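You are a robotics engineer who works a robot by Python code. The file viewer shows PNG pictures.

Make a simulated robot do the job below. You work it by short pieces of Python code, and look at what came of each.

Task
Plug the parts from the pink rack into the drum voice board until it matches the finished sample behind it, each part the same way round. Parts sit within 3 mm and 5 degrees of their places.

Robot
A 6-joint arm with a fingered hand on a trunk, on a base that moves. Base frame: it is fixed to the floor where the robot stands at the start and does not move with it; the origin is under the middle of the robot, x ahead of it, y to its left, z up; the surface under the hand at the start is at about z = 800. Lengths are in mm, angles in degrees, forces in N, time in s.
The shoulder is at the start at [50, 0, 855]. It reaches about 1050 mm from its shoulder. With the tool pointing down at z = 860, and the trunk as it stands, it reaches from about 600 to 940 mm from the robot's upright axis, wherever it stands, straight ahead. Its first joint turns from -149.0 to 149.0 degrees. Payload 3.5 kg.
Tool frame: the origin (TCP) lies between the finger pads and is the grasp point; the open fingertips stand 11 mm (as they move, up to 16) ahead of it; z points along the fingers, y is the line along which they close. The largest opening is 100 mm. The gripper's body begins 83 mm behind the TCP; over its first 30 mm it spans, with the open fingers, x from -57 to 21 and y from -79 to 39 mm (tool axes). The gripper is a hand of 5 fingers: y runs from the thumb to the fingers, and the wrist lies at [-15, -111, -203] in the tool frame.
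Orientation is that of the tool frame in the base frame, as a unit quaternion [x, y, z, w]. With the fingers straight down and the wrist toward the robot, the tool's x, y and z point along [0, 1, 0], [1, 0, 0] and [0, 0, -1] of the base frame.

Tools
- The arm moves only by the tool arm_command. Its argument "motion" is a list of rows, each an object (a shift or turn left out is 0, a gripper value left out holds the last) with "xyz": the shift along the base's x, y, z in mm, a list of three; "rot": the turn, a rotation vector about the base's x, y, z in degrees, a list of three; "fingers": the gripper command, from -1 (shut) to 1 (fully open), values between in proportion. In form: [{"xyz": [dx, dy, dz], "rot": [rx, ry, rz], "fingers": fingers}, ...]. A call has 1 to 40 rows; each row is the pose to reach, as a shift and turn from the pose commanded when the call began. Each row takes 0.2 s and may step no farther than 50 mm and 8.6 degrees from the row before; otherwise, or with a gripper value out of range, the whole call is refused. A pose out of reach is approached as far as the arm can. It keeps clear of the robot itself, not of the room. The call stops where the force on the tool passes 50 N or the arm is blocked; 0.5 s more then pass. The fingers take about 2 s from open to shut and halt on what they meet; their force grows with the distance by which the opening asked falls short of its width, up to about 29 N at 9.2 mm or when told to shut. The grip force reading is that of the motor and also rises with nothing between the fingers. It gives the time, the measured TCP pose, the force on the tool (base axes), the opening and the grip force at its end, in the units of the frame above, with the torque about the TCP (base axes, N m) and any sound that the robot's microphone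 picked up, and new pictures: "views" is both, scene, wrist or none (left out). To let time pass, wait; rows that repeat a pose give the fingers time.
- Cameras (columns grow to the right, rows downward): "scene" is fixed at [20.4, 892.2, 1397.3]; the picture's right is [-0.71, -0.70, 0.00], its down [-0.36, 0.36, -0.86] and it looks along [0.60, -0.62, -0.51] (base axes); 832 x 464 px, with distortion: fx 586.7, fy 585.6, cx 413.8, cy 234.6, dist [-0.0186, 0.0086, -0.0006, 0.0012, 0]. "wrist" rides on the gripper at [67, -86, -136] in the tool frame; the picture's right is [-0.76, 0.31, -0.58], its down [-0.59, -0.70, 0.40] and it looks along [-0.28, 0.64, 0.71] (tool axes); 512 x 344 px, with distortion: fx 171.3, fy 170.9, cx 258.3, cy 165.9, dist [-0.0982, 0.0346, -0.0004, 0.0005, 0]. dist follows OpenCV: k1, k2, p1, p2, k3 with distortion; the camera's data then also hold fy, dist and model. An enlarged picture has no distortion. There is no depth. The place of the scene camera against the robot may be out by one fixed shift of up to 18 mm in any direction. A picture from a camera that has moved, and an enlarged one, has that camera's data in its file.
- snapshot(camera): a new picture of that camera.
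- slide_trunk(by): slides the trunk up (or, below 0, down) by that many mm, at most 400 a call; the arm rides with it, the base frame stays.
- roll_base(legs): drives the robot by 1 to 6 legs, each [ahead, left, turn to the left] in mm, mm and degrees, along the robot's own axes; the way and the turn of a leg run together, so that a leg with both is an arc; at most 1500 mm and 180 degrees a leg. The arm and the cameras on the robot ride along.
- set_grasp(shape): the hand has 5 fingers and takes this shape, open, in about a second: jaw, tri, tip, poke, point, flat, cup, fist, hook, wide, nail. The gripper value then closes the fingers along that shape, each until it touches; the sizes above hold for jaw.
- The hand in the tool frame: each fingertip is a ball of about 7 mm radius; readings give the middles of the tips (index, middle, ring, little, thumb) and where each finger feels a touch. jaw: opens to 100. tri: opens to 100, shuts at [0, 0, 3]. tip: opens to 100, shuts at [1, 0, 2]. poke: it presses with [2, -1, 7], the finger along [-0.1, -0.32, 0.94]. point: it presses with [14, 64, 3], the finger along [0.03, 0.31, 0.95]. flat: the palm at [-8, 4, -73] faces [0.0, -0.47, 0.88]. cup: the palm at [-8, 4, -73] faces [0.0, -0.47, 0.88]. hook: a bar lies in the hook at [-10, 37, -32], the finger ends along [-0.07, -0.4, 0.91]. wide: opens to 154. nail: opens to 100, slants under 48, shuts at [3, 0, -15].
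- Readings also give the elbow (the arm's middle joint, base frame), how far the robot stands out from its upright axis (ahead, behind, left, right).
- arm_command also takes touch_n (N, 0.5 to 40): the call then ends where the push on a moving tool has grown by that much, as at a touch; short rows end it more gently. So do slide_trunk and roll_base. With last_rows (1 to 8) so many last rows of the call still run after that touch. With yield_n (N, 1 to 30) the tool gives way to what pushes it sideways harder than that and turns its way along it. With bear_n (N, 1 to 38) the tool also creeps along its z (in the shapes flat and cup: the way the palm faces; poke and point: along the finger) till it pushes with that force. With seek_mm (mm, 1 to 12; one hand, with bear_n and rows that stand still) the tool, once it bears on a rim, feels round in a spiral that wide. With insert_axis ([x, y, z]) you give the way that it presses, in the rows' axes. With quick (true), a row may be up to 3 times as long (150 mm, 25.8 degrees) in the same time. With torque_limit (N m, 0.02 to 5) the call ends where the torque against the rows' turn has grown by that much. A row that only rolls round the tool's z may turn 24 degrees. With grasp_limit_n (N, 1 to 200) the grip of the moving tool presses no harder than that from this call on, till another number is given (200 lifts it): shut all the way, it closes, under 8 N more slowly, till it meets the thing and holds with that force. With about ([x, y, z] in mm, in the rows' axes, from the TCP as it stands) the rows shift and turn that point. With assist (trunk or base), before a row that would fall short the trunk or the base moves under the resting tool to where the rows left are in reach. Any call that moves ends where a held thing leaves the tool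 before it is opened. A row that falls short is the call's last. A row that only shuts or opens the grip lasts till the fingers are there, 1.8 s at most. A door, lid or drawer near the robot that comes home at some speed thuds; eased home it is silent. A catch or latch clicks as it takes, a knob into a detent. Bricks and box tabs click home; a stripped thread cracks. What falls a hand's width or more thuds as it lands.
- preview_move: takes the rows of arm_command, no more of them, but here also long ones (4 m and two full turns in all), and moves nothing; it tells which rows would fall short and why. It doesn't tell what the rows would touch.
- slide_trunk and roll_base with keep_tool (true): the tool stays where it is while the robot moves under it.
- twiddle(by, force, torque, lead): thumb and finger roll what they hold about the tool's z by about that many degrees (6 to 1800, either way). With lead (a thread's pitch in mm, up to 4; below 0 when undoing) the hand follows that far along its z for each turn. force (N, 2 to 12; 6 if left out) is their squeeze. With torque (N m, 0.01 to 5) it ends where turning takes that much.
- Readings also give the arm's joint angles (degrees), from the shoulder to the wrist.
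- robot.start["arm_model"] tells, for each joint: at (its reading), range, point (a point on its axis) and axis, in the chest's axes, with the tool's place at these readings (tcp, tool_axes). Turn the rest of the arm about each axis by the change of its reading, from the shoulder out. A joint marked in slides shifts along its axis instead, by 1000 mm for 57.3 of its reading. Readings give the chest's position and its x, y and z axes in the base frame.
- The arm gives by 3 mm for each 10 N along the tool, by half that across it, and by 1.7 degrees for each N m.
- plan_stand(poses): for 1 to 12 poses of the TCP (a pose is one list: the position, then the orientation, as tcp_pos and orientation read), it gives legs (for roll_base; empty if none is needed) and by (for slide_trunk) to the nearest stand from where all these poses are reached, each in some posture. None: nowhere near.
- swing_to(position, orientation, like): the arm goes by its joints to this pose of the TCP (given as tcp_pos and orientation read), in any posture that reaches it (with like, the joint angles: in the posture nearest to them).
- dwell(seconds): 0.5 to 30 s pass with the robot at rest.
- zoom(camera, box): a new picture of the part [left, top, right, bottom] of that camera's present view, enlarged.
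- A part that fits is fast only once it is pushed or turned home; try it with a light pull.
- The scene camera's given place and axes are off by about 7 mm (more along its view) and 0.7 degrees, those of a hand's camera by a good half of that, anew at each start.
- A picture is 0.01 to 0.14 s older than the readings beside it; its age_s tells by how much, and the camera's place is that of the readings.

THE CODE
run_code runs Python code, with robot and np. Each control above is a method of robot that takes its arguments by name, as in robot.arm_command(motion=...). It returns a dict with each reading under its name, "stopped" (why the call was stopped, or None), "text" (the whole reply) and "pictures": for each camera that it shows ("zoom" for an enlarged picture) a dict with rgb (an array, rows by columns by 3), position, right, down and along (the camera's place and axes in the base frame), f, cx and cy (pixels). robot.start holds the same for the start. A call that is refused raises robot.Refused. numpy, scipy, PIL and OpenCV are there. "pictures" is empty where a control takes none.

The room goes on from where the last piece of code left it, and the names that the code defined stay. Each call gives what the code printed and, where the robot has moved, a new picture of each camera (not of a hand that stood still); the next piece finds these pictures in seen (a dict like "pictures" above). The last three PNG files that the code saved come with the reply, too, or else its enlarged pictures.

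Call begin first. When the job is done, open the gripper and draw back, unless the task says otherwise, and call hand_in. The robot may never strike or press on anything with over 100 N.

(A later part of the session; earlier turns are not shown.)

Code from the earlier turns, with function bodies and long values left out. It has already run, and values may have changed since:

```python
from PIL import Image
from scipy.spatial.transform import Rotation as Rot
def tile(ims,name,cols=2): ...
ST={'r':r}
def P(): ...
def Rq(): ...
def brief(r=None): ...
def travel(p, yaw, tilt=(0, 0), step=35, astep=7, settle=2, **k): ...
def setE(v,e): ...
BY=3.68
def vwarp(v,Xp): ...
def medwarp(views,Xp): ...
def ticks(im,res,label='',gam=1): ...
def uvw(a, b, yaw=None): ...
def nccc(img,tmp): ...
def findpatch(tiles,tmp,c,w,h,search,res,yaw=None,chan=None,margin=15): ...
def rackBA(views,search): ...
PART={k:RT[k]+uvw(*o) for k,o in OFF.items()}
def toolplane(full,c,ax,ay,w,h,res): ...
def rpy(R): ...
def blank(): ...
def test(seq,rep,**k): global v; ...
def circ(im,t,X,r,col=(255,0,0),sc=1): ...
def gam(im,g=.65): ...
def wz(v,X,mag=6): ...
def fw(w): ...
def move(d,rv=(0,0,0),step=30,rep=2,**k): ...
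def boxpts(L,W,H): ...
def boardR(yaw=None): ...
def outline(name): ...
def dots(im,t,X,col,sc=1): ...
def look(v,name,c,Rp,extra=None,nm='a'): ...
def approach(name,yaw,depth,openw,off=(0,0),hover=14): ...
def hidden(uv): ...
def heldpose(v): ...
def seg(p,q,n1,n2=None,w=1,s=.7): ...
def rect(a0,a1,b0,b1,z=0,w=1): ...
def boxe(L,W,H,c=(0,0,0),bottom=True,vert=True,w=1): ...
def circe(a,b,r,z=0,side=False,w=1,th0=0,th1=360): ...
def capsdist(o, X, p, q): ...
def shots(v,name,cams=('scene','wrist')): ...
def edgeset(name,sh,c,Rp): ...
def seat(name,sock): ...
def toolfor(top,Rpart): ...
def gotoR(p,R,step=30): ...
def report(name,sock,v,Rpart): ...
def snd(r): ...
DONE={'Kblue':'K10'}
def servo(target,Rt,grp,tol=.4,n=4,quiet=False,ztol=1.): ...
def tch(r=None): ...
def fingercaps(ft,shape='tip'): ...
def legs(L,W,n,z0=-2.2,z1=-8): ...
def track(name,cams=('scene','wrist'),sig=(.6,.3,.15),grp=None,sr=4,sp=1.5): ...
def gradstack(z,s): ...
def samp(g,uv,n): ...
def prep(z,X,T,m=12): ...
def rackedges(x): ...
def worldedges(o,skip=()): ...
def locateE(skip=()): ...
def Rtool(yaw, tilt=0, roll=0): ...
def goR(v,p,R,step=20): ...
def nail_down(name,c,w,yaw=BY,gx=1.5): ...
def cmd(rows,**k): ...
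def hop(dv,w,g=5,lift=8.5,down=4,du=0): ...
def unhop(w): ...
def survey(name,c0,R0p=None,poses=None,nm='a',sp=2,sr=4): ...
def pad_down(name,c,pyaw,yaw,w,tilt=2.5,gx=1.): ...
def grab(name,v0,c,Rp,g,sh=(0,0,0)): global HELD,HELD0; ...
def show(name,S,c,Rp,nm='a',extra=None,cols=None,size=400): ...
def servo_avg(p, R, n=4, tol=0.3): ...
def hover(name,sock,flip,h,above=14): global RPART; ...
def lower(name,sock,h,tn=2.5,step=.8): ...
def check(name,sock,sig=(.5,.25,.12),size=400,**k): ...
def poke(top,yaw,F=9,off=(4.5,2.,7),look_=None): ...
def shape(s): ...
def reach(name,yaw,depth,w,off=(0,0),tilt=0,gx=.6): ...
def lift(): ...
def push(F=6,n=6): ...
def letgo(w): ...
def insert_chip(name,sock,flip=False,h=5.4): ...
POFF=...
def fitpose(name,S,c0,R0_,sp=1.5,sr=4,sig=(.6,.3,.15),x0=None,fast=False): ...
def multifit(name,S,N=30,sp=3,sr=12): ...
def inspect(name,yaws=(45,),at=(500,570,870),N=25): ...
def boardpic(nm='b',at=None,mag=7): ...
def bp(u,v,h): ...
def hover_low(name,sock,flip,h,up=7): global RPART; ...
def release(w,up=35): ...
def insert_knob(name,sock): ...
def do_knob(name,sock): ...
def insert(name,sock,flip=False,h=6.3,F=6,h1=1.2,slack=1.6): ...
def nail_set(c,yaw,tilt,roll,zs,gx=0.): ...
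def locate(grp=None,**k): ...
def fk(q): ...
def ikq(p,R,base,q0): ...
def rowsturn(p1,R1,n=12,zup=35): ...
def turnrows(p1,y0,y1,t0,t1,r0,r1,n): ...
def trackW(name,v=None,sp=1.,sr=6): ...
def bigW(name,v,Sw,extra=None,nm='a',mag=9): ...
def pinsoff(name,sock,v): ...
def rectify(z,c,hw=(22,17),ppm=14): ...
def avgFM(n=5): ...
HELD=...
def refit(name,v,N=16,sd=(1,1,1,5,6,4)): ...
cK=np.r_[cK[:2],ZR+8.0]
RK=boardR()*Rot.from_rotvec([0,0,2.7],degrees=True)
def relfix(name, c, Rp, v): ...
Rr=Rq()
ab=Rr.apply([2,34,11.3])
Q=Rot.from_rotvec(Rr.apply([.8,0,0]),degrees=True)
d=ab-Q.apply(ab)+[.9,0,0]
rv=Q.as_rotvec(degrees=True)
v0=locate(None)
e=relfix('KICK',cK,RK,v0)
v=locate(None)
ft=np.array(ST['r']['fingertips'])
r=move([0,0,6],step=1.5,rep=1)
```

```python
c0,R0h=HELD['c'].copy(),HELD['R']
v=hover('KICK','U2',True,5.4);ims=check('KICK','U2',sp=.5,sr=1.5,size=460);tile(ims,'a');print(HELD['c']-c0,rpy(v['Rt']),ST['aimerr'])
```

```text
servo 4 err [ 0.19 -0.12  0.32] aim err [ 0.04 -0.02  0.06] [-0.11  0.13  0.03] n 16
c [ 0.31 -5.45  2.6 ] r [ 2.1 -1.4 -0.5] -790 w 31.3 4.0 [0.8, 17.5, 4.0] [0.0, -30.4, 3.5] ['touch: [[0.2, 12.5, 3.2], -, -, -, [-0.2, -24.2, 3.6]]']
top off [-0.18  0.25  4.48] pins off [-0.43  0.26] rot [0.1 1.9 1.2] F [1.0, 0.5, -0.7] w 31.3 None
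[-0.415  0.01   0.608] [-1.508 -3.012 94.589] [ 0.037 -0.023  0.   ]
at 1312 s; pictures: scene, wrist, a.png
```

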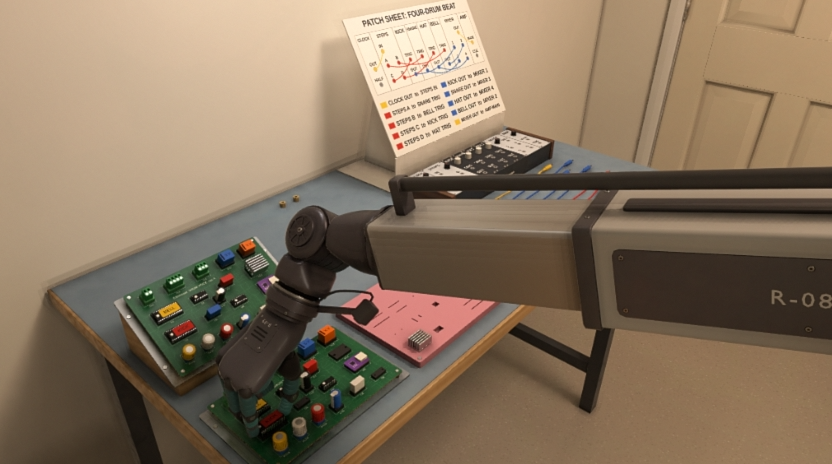

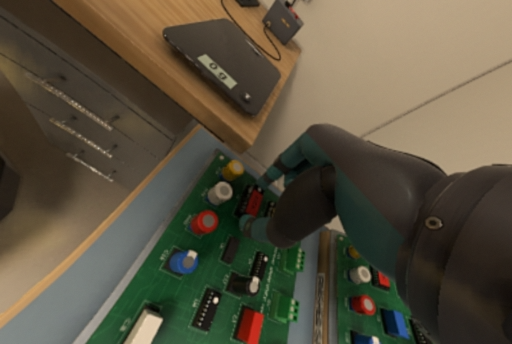

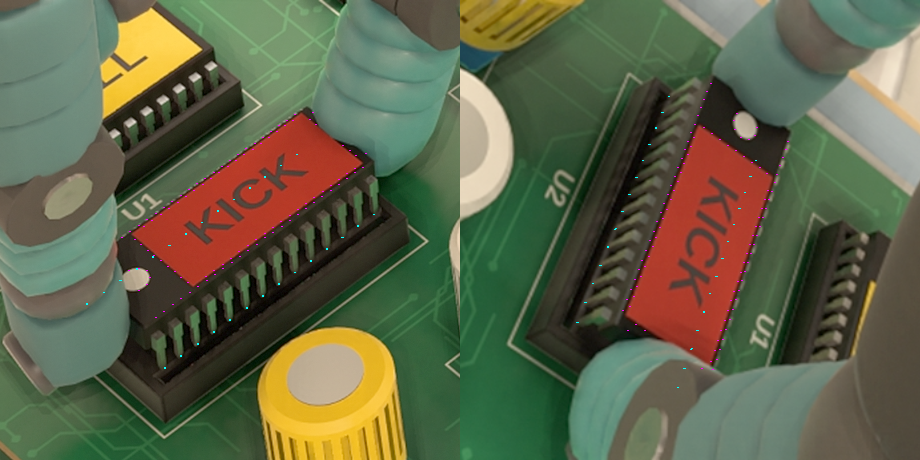

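```python
v=ST['v'];c,Rp=heldpose(v);Q=Rot.from_rotvec(uvw(0,-2.6)+[0,0,-1.0],degrees=True);bot=c+Rp.apply([0,0,-8])-v['true'];d=bot-Q.apply(bot)+uvw(.3,-.15);rv=Q.as_rotvec(degrees=True).tolist()
cmd([{'xyz':(d+[0,0,2]).tolist(),'rot':rv}]*2+[{'xyz':(d+[0,0,.2]).tolist(),'rot':rv}]*3)
ims=check('KICK','U2',sp=.5,sr=1.5)
e,h,rv=pinsoff('KICK','U2',ST['v'])
if np.hypot(*e[:2])<.8 and abs(rv[2])<1.2:
    ST['aimerr']=-e*[.6,.6,0];lower('KICK','U2',0.,tn=2.);ims+=check('KICK','U2',sp=1,sr=3)
tile(ims,'a',2)
```

```text
c [ 0.27 -5.46  2.66] r [ 2.  -1.7 -0.3] -801 w 31.3 3.2 [0.8, 17.5, 4.0] [0.0, -30.4, 3.5] ['touch: [[-0.9, 12.6, 3.0], -, -, -, [0.0, -24.0, 3.8]]']
top off [-0.68  0.78  5.04] pins off [-0.61  0.78] rot [-0.  -0.6  0.6] F [0.9, 0.3, -0.5] w 31.3 None
at 1313 s; pictures: scene, wrist, a.png
```

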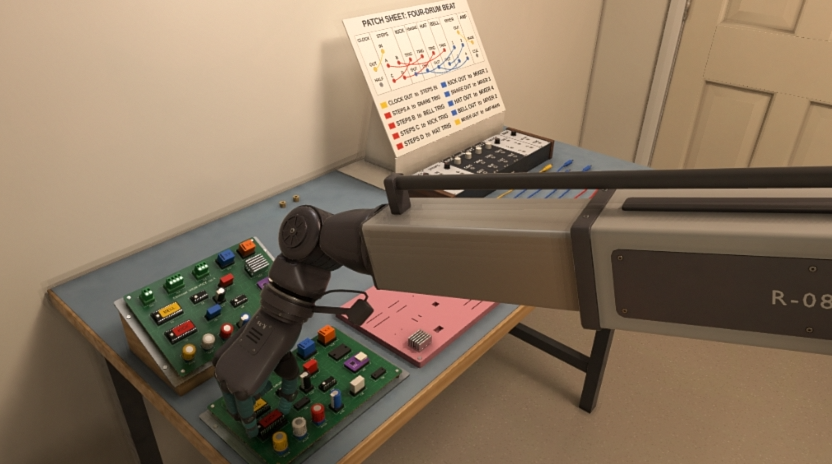

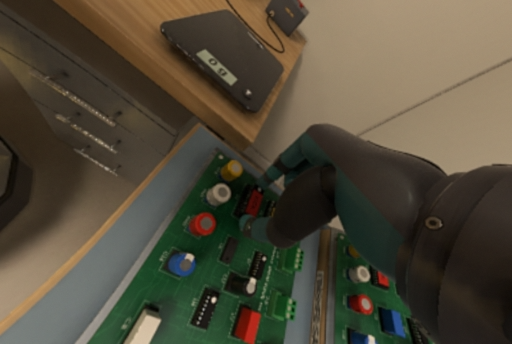

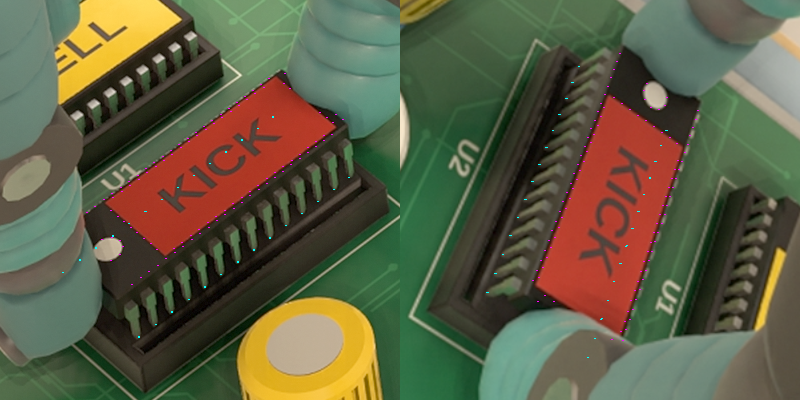

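```python
for i in range(3):
    d=-e*[.7,.7,0]+[0,0,(4.5-h)*.7]
    cmd([{'xyz':(d+[0,0,2]).tolist()}]*2+[{'xyz':d.tolist()}]*3)
    ims=check('KICK','U2',sp=.5,sr=1.5);e,h,rv=pinsoff('KICK','U2',ST['v'])
    if np.hypot(*e[:2])<.55: break
if np.hypot(*e[:2])<.7 and abs(rv[2])<1.4:
    ST['aimerr']=-e*[.5,.5,0];lower('KICK','U2',0.,tn=2.);ims+=check('KICK','U2',sp=1,sr=3)
tile(ims,'a',2)
```

```text
c [ 0.26 -5.46  2.75] r [ 2.1 -1.8 -0.2] -785 w 31.3 3.3 [0.8, 17.5, 4.0] [0.0, -30.4, 3.5] ['touch: [[0.6, 11.0, 3.4], -, -, -, [0.2, -24.8, 3.8]]']
top off [-0.14 -0.41  3.65] pins off [-0.07 -0.43] rot [-0.1 -0.5  0.7] F [0.2, 1.1, -0.4] w 31.3 None
lower -3.65 [0.5, -0.4, 1.5] stopped in row 5: th ['touch: [[0.2, 12.9, 2.8], -, -, -, [1.6, -25.7, 6.3]]']
c [ 0.3  -5.52  2.64] r [ 2.2 -1.6 -0.3] -791 w 31.4 3.8 [0.8, 17.5, 4.0] [0.0, -30.4, 3.5] ['touch: [[0.2, 12.9, 2.8], -, -, -, [1.6, -25.7, 6.3]]']
top off [-0.33 -0.01  1.71] pins off [-0.21 -0.03] rot [-0.2 -0.8  0.5] F [0.5, -0.4, 1.5] w 31.4 stopped in row 5: the force on the tool changed by as much as was asked; the commanded pose now lies on the row's line, as far along as the tool got
at 1316 s; pictures: scene, wrist, a.png
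```

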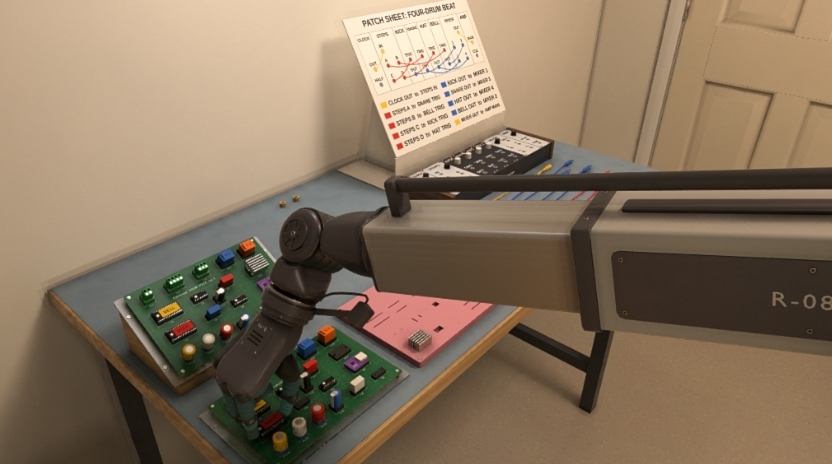

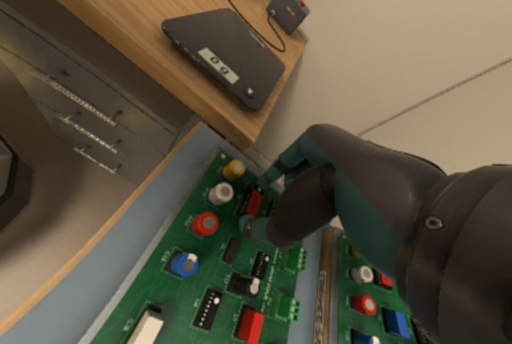

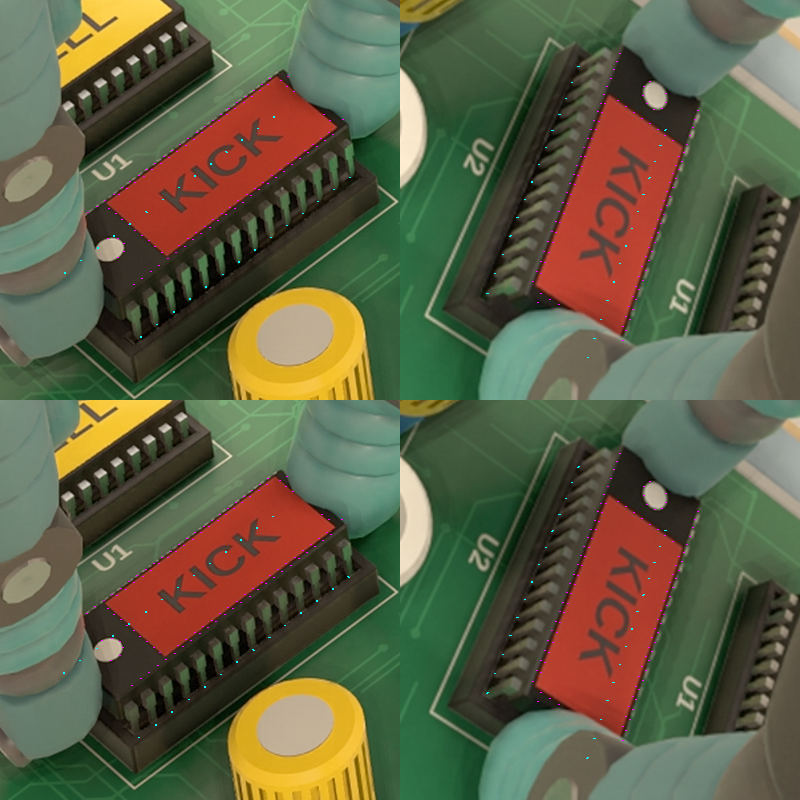

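```python
Rr=Rq();ab=Rr.apply([0,-35,12.4]);Q=Rot.from_rotvec(Rr.apply([2.0,0,0]),degrees=True);d=ab-Q.apply(ab);rv=Q.as_rotvec(degrees=True)
r=cmd([{'xyz':(d*f).tolist(),'rot':(rv*f).tolist()} for f in (.33,.66,1,1,1)]);print(brief()[:135],tch())
ims=check('KICK','U2',sp=1,sr=3)
r=move([0,0,-1.2],rep=2);print(brief()[:135],tch())
ims+=check('KICK','U2',sp=1,sr=3)
tile(ims,'a',2)
```

```text
t=1317.2 p=[492.7, 648.2, 825.8] rpy=[-1.33, 1.42, 93.77] F=[-0.7, -0.8, 1.6] w=31.6 gf=3.2 stop=None ['touch: [[-0.2, 12.1, 4.3], -, -, -, [1.1, -26.2, 5.9]]']
c [ 0.16 -5.68  2.39] r [ 2.8 -2.1 -0. ] -775 w 31.6 3.2 [0.1, 16.9, 3.0] [0.0, -30.4, 3.5] ['touch: [[-0.2, 12.1, 4.3], -, -, -, [1.1, -26.2, 5.9]]']
top off [-0.59 -0.27  1.19] pins off [-0.33 -0.38] rot [-0.8 -1.9  0.8] F [-0.7, -0.8, 1.6] w 31.6 None
t=1317.9 p=[492.7, 648.2, 825.8] rpy=[-1.33, 1.42, 93.77] F=[-0.5, -0.6, 3.7] w=31.6 gf=3.4 stop=None ['touch: [[0.2, 12.0, 4.3], -, -, -, [-0.3, -27.2, 7.2]]']
c [ 0.24 -5.71  2.3 ] r [ 3.1 -1.9 -0.2] -771 w 31.6 3.4 [0.1, 16.9, 3.0] [0.0, -30.4, 3.5] ['touch: [[0.2, 12.0, 4.3], -, -, -, [-0.3, -27.2, 7.2]]']
top off [-0.6  -0.31  1.21] pins off [-0.32 -0.46] rot [-1.1 -2.1  0.6] F [-0.5, -0.6, 3.7] w 31.6 None
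at 1318 s; pictures: scene, wrist, a.png
```

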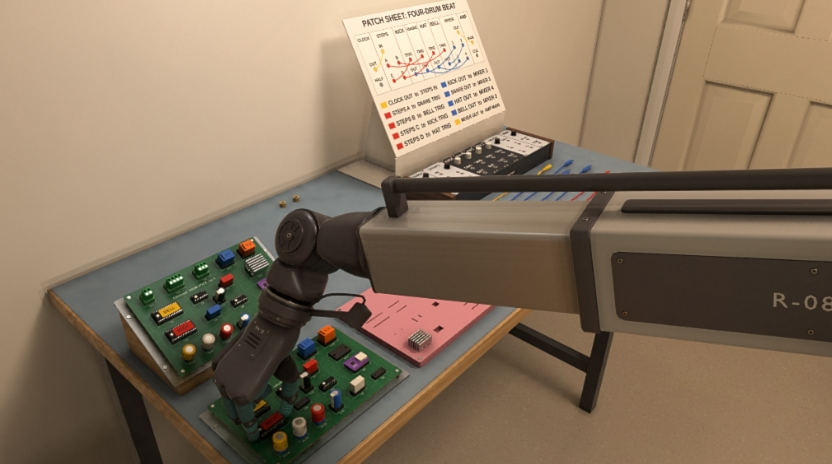

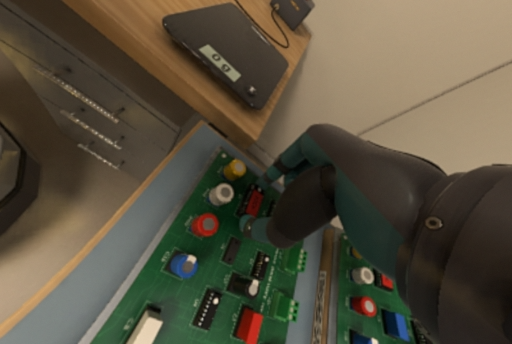

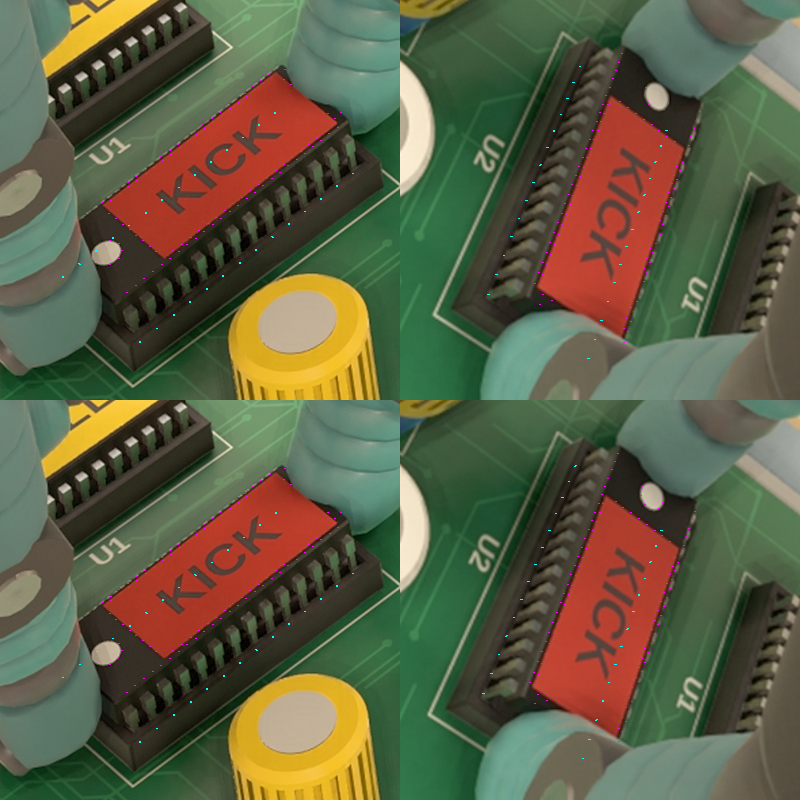

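```python
move([0,0,1.8],rep=1);release(52,up=42)
boardpic('b','U2',10)
shape('poke');hd,im=poke(seat('KICK','U2'),90+BY,off=POFF);print(hd)
Image.fromarray(im).save('a.png')
```

```text
open 0 [-0.3, 0.6, -0.2] 53.9
touch [0.4, -0.1, 0.8] ['touch: [[5.1, 4.5, 8.1], -, -, -, -]']
pressed [-0.01, 1.46, 6.96] ['touch: [[4.4, 5.1, 7.7], -, -, -, -]'] ['heard: snap'] dz 0.38
['heard: snap']
at 1333 s; pictures: scene, wrist, b.png, a.png
```

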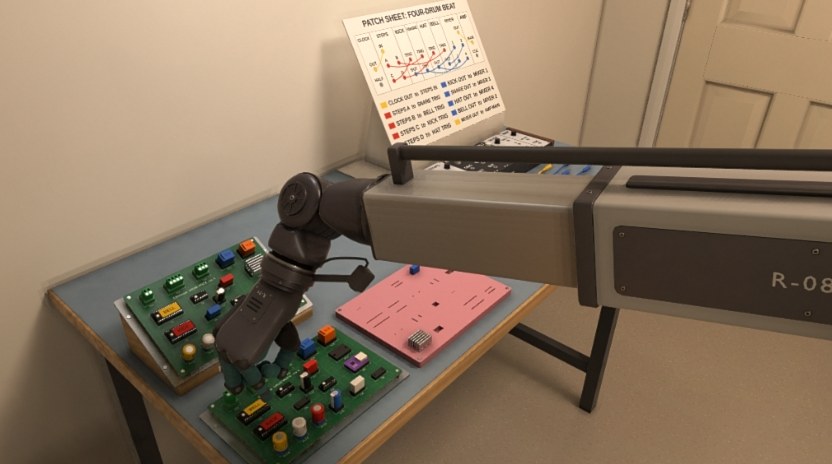

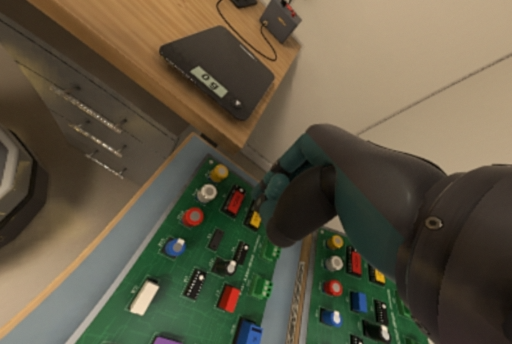

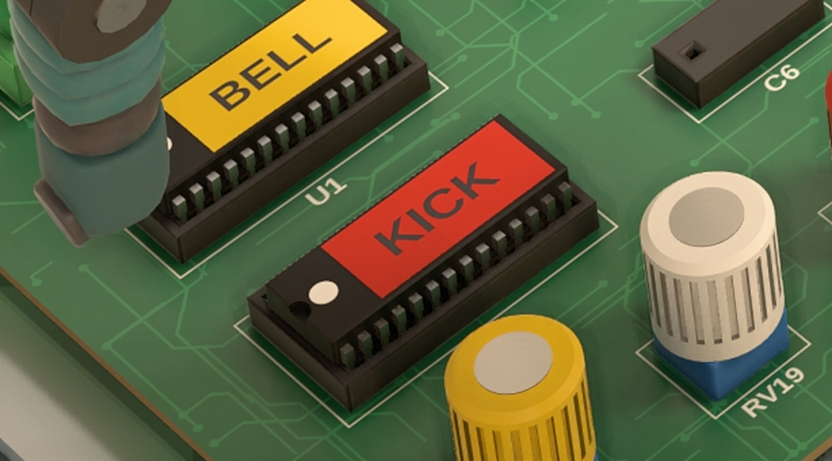

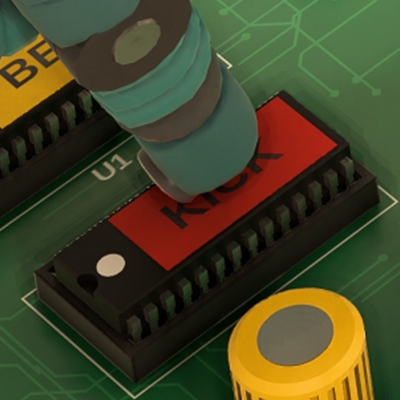

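```python
DONE['KICK']='U2'
move([0,0,876-P()[2]],rep=0);travel((560,400,876),90+BY,settle=0)
shape('tip');name='Fblue';R=Rtool(90+BY,0);tg=PART[name]-[0,0,2.6]-R.apply([.6,-.2,3.2])
cmd([{'fingers':fw(24)}]);travel((tg[0],tg[1],868),90+BY,settle=0);gotoR(tg+[0,0,17],R)
v=locate(None);print(v['true'],P(),v['n'],v['rms']);e=relfix(name,PART[name],boardR(),v)
look(v,name,PART[name],boardR(),nm='a')
```

```text
edge fix used 0 9
[604.716 267.956 843.769] [605.  270.7 843.3] 750 0
rel [ 0.44  0.51 -0.79] [0.11 0.03 0.  ] [ 1.2 -0.6 -0.6] -159
at 1341 s; pictures: scene, wrist, a.png
```

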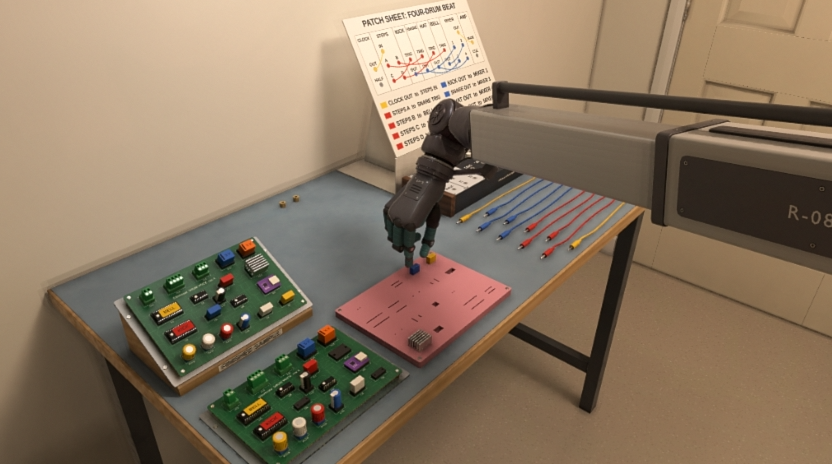

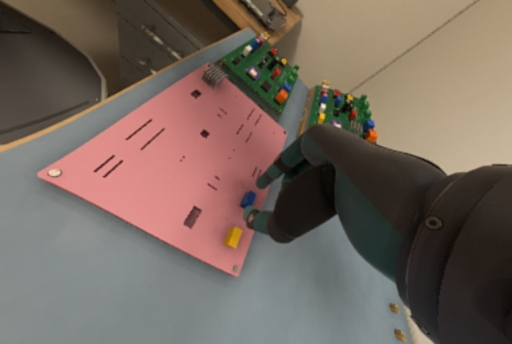

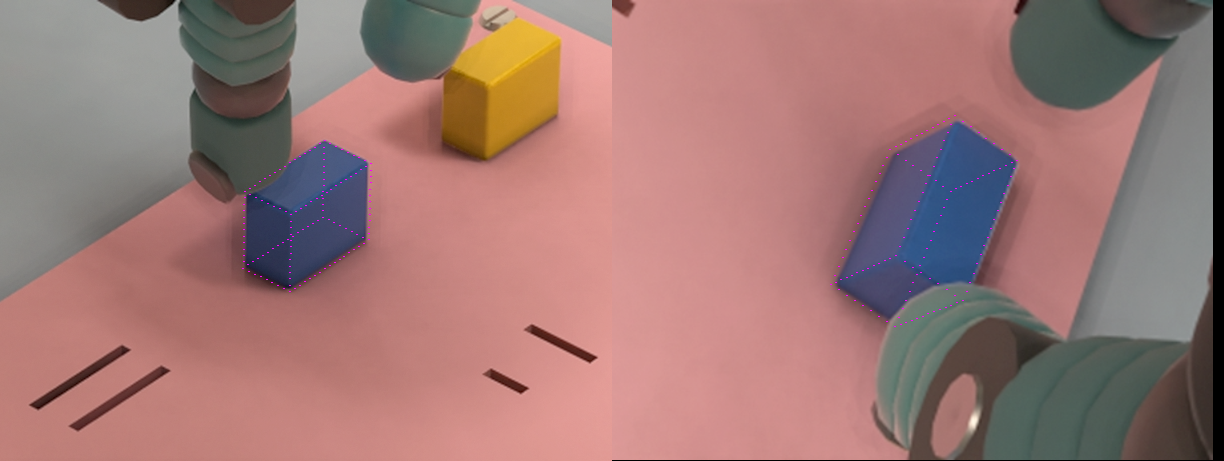

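```python
def reach2(name,yaw,depth,w,gx=.6,tilt=0):
    R=Rtool(yaw,tilt);tg=PART[name]-[0,0,depth]-R.apply([gx,-.2,3.2]);hv=depth+12
    cmd([{'fingers':fw(w)}]);v=servo(tg+[0,0,hv],R,None,n=3,tol=.45);e=relfix(name,PART[name],boardR(),v)
    if np.linalg.norm(e)>1.5: raise RuntimeError('fix?')
    r=move([0,0,tg[2]-v['true'][2]],step=2.5,touch_n=3.5)
    v0=locate(None);e=v0['Rt'].inv().apply(v0['true']-tg);print('at grip',e.round(2),r['stopped'],tch(),r['gripper_width'],r['joint angles'])
    if r['stopped'] or tch(): raise RuntimeError('touched on the way down')
    if abs(e[0])>.7 or abs(e[1])>1.1:
        d=(tg-v0['true'])*[.8,.8,0];cmd([{'xyz':(d+[0,0,2]).tolist()}]*2+[{'xyz':d.tolist()}]*3);v0=locate(None);print('again',v0['Rt'].inv().apply(v0['true']-tg).round(2))
    ST['tg']=tg;return v0
v0=reach2(name,90+BY,2.6,22);grab(name,v0,PART[name],boardR(),4);lift();move([0,0,8],rep=0)
S=inspect(name,(90,40),at=(520,510,878),N=10)
```

```text
edge fix used 0 9
edge fix used 0 9
edge fix used 0 9
servo 2 err [ 0.15 -0.14  0.44] [-0.34 -0.03 -0.03] n 748 0
rel [ 0.35  0.32 -0.67] [ 0.07 -0.1   0.  ] [ 1.2 -1.1 -0.7] -155
edge fix used 0 9
at grip [-0.16  1.31  0.01] None [] 21.5 [16.9, 76.7, 0.0, 18.7, 34.7, -91.0, -113.8]
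edge fix used 0 9
again [-0.21 -0.35  0.88]
t=1348.7 p=[606.1, 273.8, 824.3] rpy=[-0.01, -0.23, 93.67] F=[-1.2, -1.2, -0.3] w=21.8 gf=3.9 stop=None ['touch: [[0.8, 10.8, 2.9], -, -, -, [0.6, -7.2, 3.5]]'] [1.6, 15.9, 3.1] [0.1, -13.8, 1.0]
lift [0.1, 0.8, -0.1] 4.2 ['touch: [[1.5, 11.3, 3.4], -, -, -, [0.0, -7.3, 3.2]]'] [1.6, 15.9, 3.1] [0.4, -13.4, 2.4]
4.1 ['touch: [[1.0, 11.3, 3.4], -, -, -, [1.4, -6.7, 2.1]]']
3.5 ['touch: [[0.6, 11.3, 3.6], -, -, -, [1.2, -6.9, 2.9]]']
best [-625, -613, -610, -597, -561]
held c [ 0.1   2.94 -0.42] (was [ 0.81  0.15 -0.28] ) r [-2.2 -3.7 -0.2] tool axes [3.7 2.2 0.2] -507
at 1358 s; pictures: scene, wrist, a.png
```

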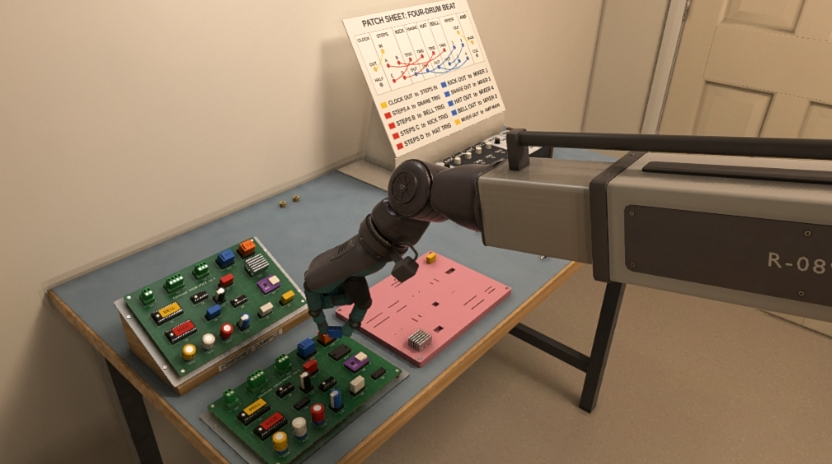

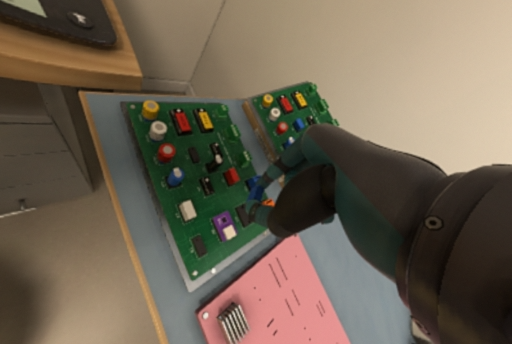

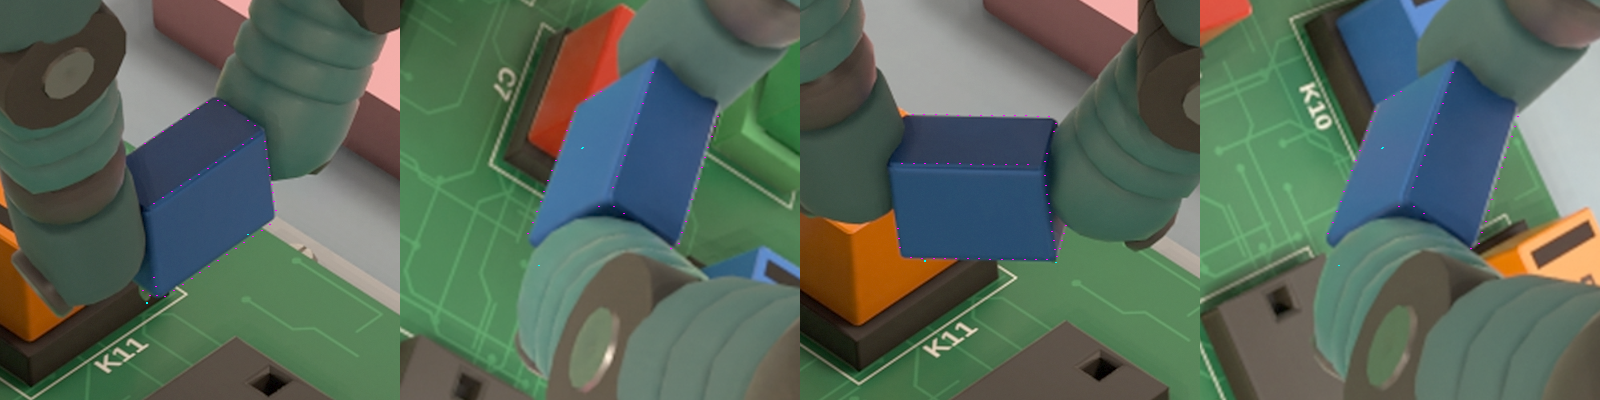

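```python
h=insert(name,'C6');print(h)
```

```text
servo 1 err [-0.3  -0.08 -0.27] aim err [-0.15 -0.04 -0.14] [-0.14  0.21  0.13] n 13
c [ 0.33  2.99 -0.44] r [-2.2 -3.8 -0.5] -264 w 22.0 4.2 [0.8, 16.2, 4.1] [0.0, -13.7, 2.0] ['touch: [[1.2, 11.1, 3.1], -, -, -, [0.4, -6.6, 3.1]]']
top off [-0.1   0.08  6.59] pins off [-0.12  0.14] rot [ 0.2  0.  -0.5] F [0.0, -0.5, 0.0] w 22.0 None
lower -5.39 [0.4, 0.6, 0.6]  ['touch: [[1.2, 10.6, 2.5], -, -, -, [1.5, -7.2, 2.7]]']
c [ 0.18  2.89 -0.35] r [-4.2 -3.7 -0.6] -258 w 22.0 3.9 [0.8, 16.2, 4.1] [0.3, -12.9, 2.2] ['touch: [[1.2, 10.6, 2.5], -, -, -, [1.5, -7.2, 2.7]]']
top off [-0.24  0.57  1.39] pins off [-0.29  0.06] rot [-1.8  0.2 -0.4] F [0.4, 0.6, 0.6] w 22.0 None
push 3 [-0.4, -0.17, 3.56] ['heard: snap']
['heard: snap']
at 1368 s; pictures: scene, wrist, a.png
```

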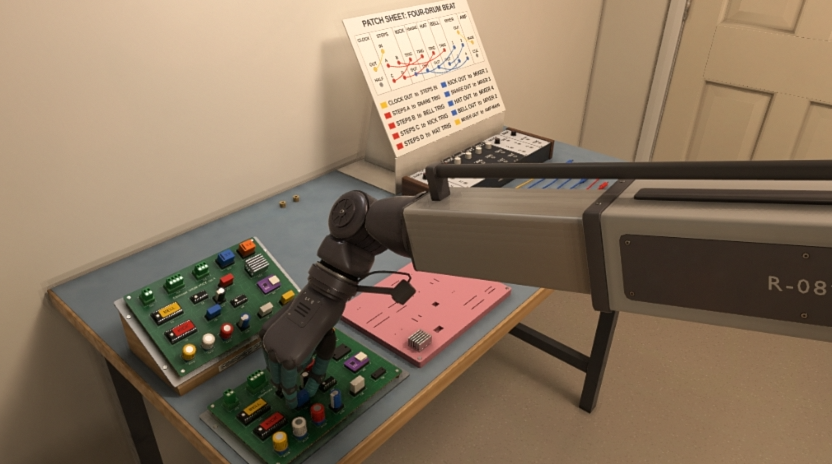

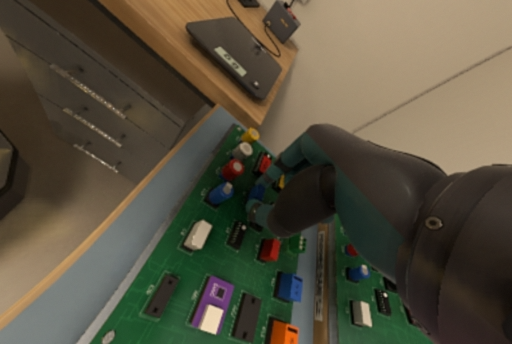

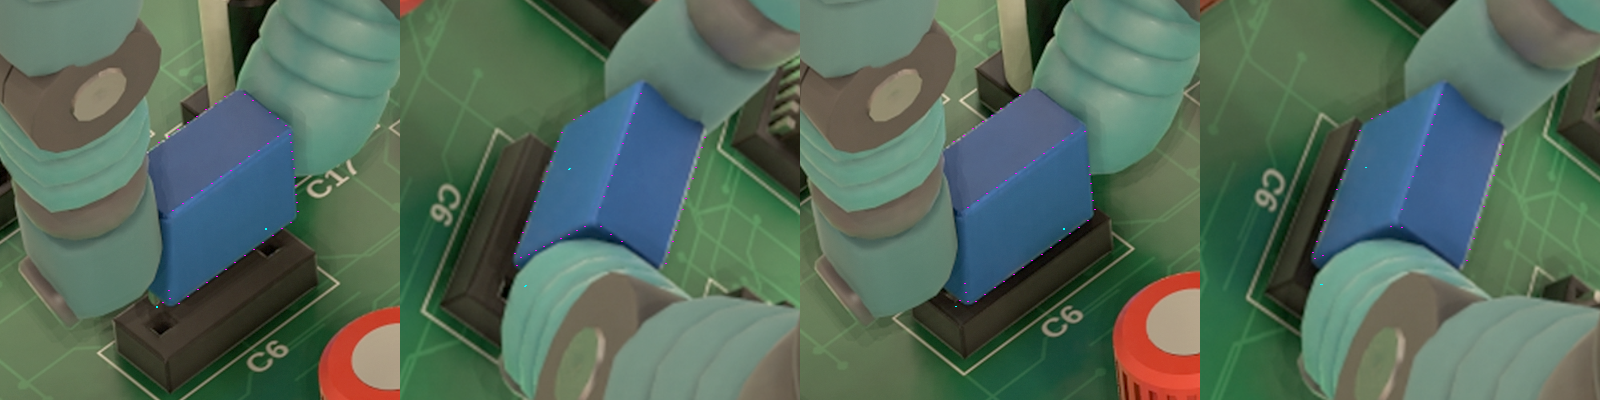

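```python
DONE['Fblue']='C6';letgo(27);move([0,0,876-P()[2]],rep=0)
boardpic('b','C6',8)
name='Fyellow';R=Rtool(90+BY,0);tg=PART[name]-[0,0,2.6]-R.apply([.6,-.2,3.2])
for base in [(-175.2,383,.74,1213),(-175.2,383,.74,1130),(-175.2,383,.74,1080),(-135,383,.74,1213)]:
    print(base,[ikq(tg+[0,2.7,dz],R,base,[17,77,0,18,35,-91,-114])[0].round(1).tolist() for dz in (0,45)])
```

```text
still touching [] [-0.5, 1.1, -0.2] [0.9, 19.5, 3.7] [0.2, -14.8, 2.9]
open 4 [-0.5, 1.1, -0.2] 20.3
(-175.2, 383, 0.74, 1213) [[20.0, 77.1, 0.0, 19.6, 33.7, -92.8, -116.1], [20.0, 80.2, 0.0, 19.1, 33.8, -95.4, -114.3]]
(-175.2, 383, 0.74, 1130) [[20.0, 82.8, 0.0, 18.8, 34.0, -97.6, -112.9], [20.0, 86.0, 0.0, 18.6, 34.3, -100.3, -111.0]]
(-175.2, 383, 0.74, 1080) [[20.0, 86.3, 0.0, 18.5, 34.3, -100.6, -110.8], [20.0, 89.6, 0.0, 18.4, 34.7, -103.2, -109.0]]
(-135, 383, 0.74, 1213) [[21.0, 76.4, 0.0, 17.5, 33.4, -92.9, -117.2], [21.0, 79.7, 0.0, 17.0, 33.5, -95.6, -115.4]]
at 1380 s; pictures: scene, wrist, b.png
```

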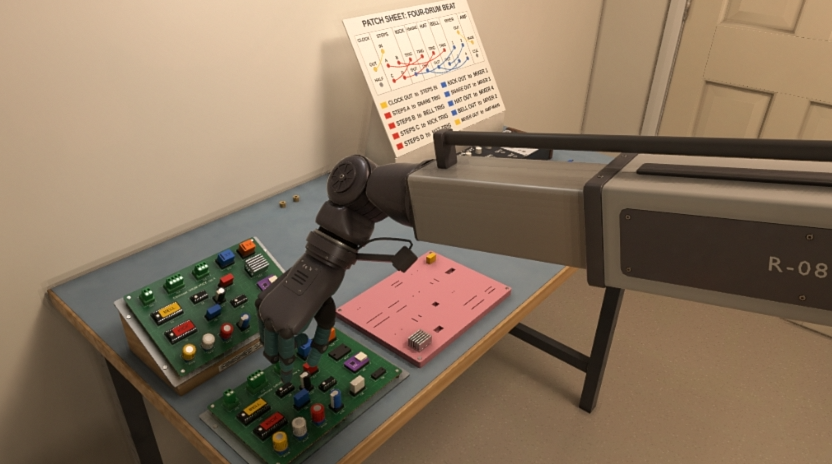

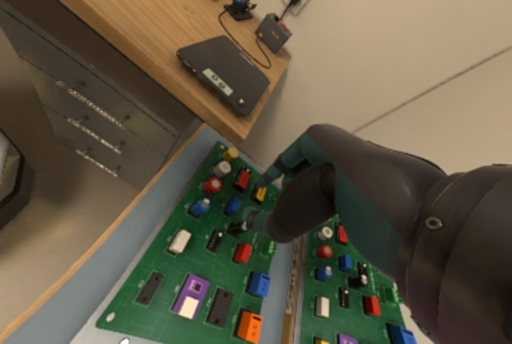

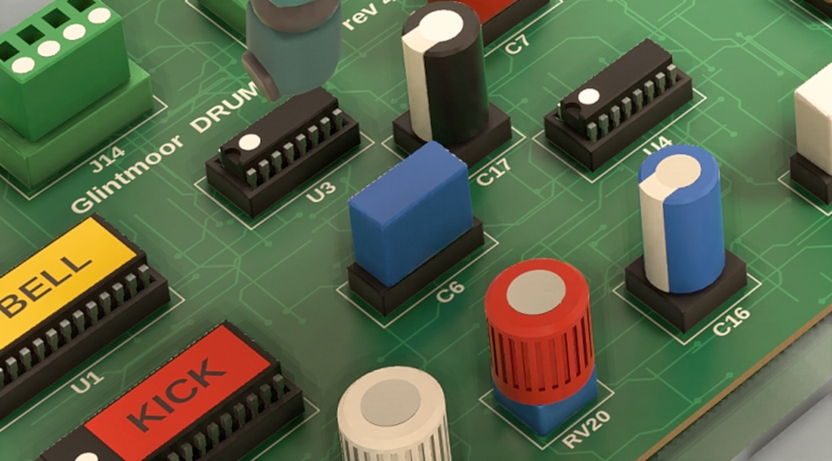

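```python
def reach2(name,yaw,depth,w,gx=.6,tilt=0,roll=0):
    R=Rtool(yaw,tilt,roll);tg=PART[name]-[0,0,depth]-R.apply([gx,-.2,3.2]);hv=depth+12
    cmd([{'fingers':fw(w)}]);gotoR(np.r_[tg[:2]+[0,2.5],870],R);gotoR(tg+[0,2.5,hv+5],R);print(ST['r']['joint angles'])
    v=servo(tg+[0,0,hv],R,None,n=3,tol=.45);e=relfix(name,PART[name],boardR(),v);look(v,name,PART[name],boardR(),nm='b')
    if np.linalg.norm(e)>1.5: raise RuntimeError('fix?')
    r=move([0,0,tg[2]-v['true'][2]],step=2.5,touch_n=3.5)
    v0=locate(None);e=v0['Rt'].inv().apply(v0['true']-tg);print('at grip',e.round(2),r['stopped'],tch(),r['gripper_width'],r['joint angles'])
    if r['stopped'] or tch(): raise RuntimeError('touched on the way down')
    if abs(e[0])>.7 or abs(e[1])>1.1:
        d=(tg-v0['true'])*[.8,.8,0];cmd([{'xyz':(d+[0,0,2]).tolist()}]*2+[{'xyz':d.tolist()}]*3);v0=locate(None);print('again',v0['Rt'].inv().apply(v0['true']-tg).round(2))
    ST['tg']=tg;return v0
R=Rtool(90+BY,0,-8);print(ikq(tg+[0,2.7,0],R,(-175.2,383,.74,1213),[17,77,0,18,35,-91,-114])[0].round(1))
travel((560,380,876),90+BY,settle=0)
v0=reach2(name,90+BY,2.6,23,roll=-8);grab(name,v0,PART[name],boardR(),4);lift();move([-30,60,8],rep=0)
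S=inspect(name,(90,40),at=(500,500,878),N=10)
```

```text
[  20.9   76.6    0.    18.2   36.6  -87.4 -121.8]
[21.0, 77.9, 0.0, 17.8, 36.8, -88.4, -121.0]
edge fix used 0 9
edge fix used 0 9
edge fix used 0 9
edge fix used 0 9
servo 3 err [0.17 0.85 0.46] [ 0.14 -0.21  0.14] n 355 0
rel [ 0.41  0.92 -0.78] [-0.05  0.4   0.  ] [1.3 0.8 0.8] -152
edge fix used 0 9
at grip [ 0.09 -1.75  0.1 ] None [] 22.2 [20.9, 76.6, 0.0, 18.2, 36.4, -87.4, -121.6]
edge fix used 0 9
again [-0.47  5.28  0.3 ]
t=1392.3 p=[610.1, 228.0, 826.1] rpy=[-7.8, 0.13, 93.55] F=[-0.5, -0.3, 0.1] w=12.7 gf=3.9 stop=None ['touch: [[0.7, 8.6, 3.2], -, -, -, [0.0, -9.2, 3.6]]'] [1.1, 13.8, 2.7] [-0.8, -13.6, 2.9]
lift [0.2, 0.3, -0.1] 4.3 ['touch: [[1.0, 10.0, 3.2], -, -, -, [-0.3, -7.7, 2.2]]'] [1.1, 13.8, 2.7] [-0.8, -13.6, 2.9]
3.6 ['touch: [[0.8, 10.0, 3.1], -, -, -, [0.5, -7.2, 2.7]]']
4.5 ['touch: [[-0.1, 9.3, 2.7], -, -, -, [-1.2, -8.2, 2.8]]']
best [-675, -668, -639, -639, -639]
held c [0.46 0.61 0.58] (was [ 0.71 -5.47  0.32] ) r [-1.3 -1.2  1.8] tool axes [ 0.9  1.3 -2. ] -520
at 1403 s; pictures: scene, wrist, b.png, a.png
```

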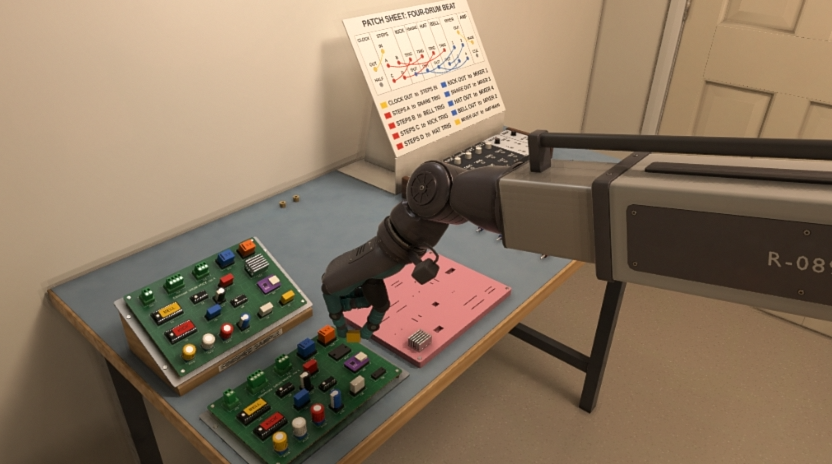

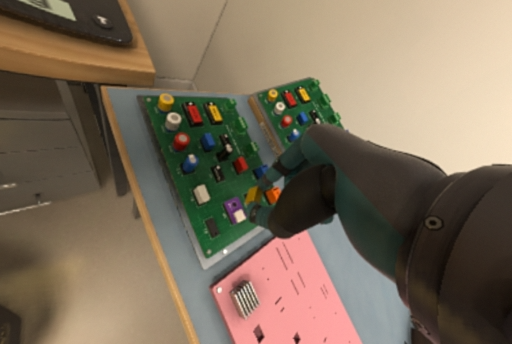

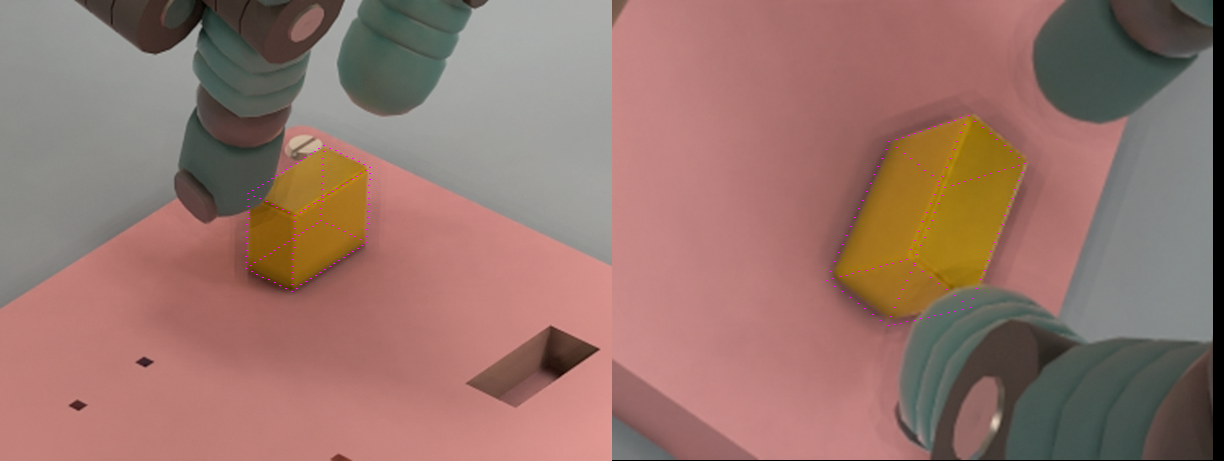

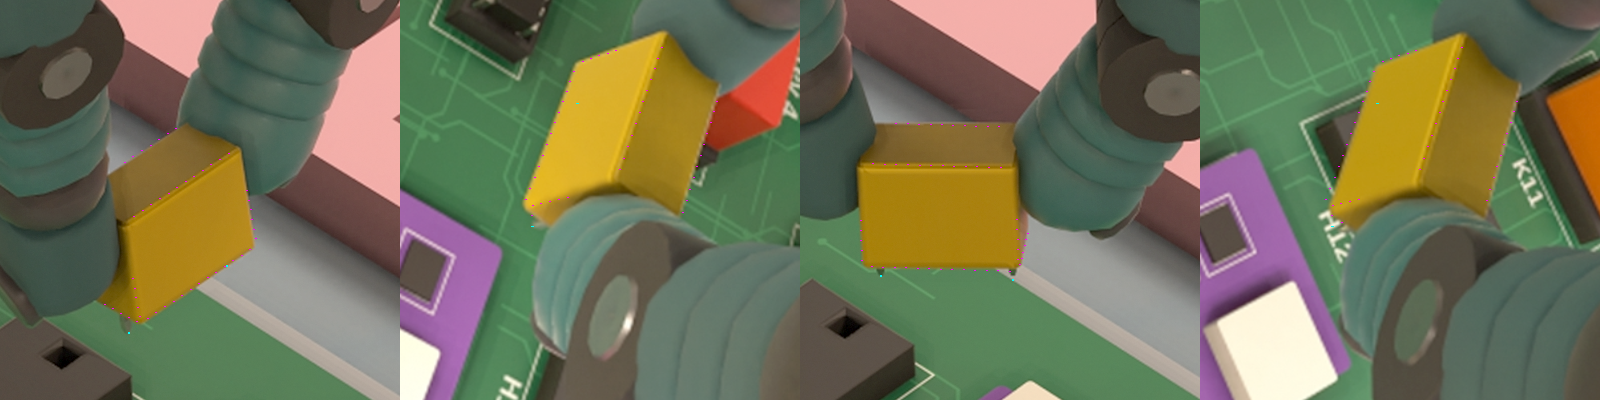

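```python
h=insert(name,'C9');print(h,ST['r']['fingertips'])
```

```text
servo 2 err [-0.15 -0.39  0.11] aim err [-0.05 -0.13  0.04] [-0.22  0.02  0.12] n 5
c [0.62 0.97 0.94] r [-2.4 -0.8  2.6] -294 w 17.6 3.8 [0.5, 14.7, 3.0] [0.0, -14.7, 3.1] ['touch: [[1.3, 9.8, 2.6], -, -, -, [0.3, -8.4, 2.4]]']
top off [-0.77  0.09  5.82] pins off [-0.95 -0.21] rot [-1.   0.7  0.6] F [-0.6, -0.4, 0.0] w 17.6 None
lower -4.62 [-0.2, -2.6, 1.1]  ['touch: [[1.0, 9.9, 2.6], -, -, -, [0.5, -8.6, 2.2]]']
c [1.09 0.91 0.01] r [-1.2 -2.9 -1.3] -289 w 16.2 3.9 [0.5, 14.7, 3.0] [0.8, -14.1, 3.6] ['touch: [[1.0, 9.9, 2.6], -, -, -, [0.5, -8.6, 2.2]]']
top off [-0.87 -0.28  2.62] pins off [-0.49 -0.29] rot [ 0.  -1.3 -3.2] F [-0.2, -2.6, 1.1] w 16.2 None
push 4 [1.35, -0.56, 3.87] ['heard: snap']
['heard: snap'] [[0.5, 14.7, 3.0], [-7.8, -15.2, -43.3], [-22.9, -18.9, -50.1], [-31.9, -18.0, -58.2], [-0.5, -14.4, 4.2]]
at 1413 s; pictures: scene, wrist, a.png
```

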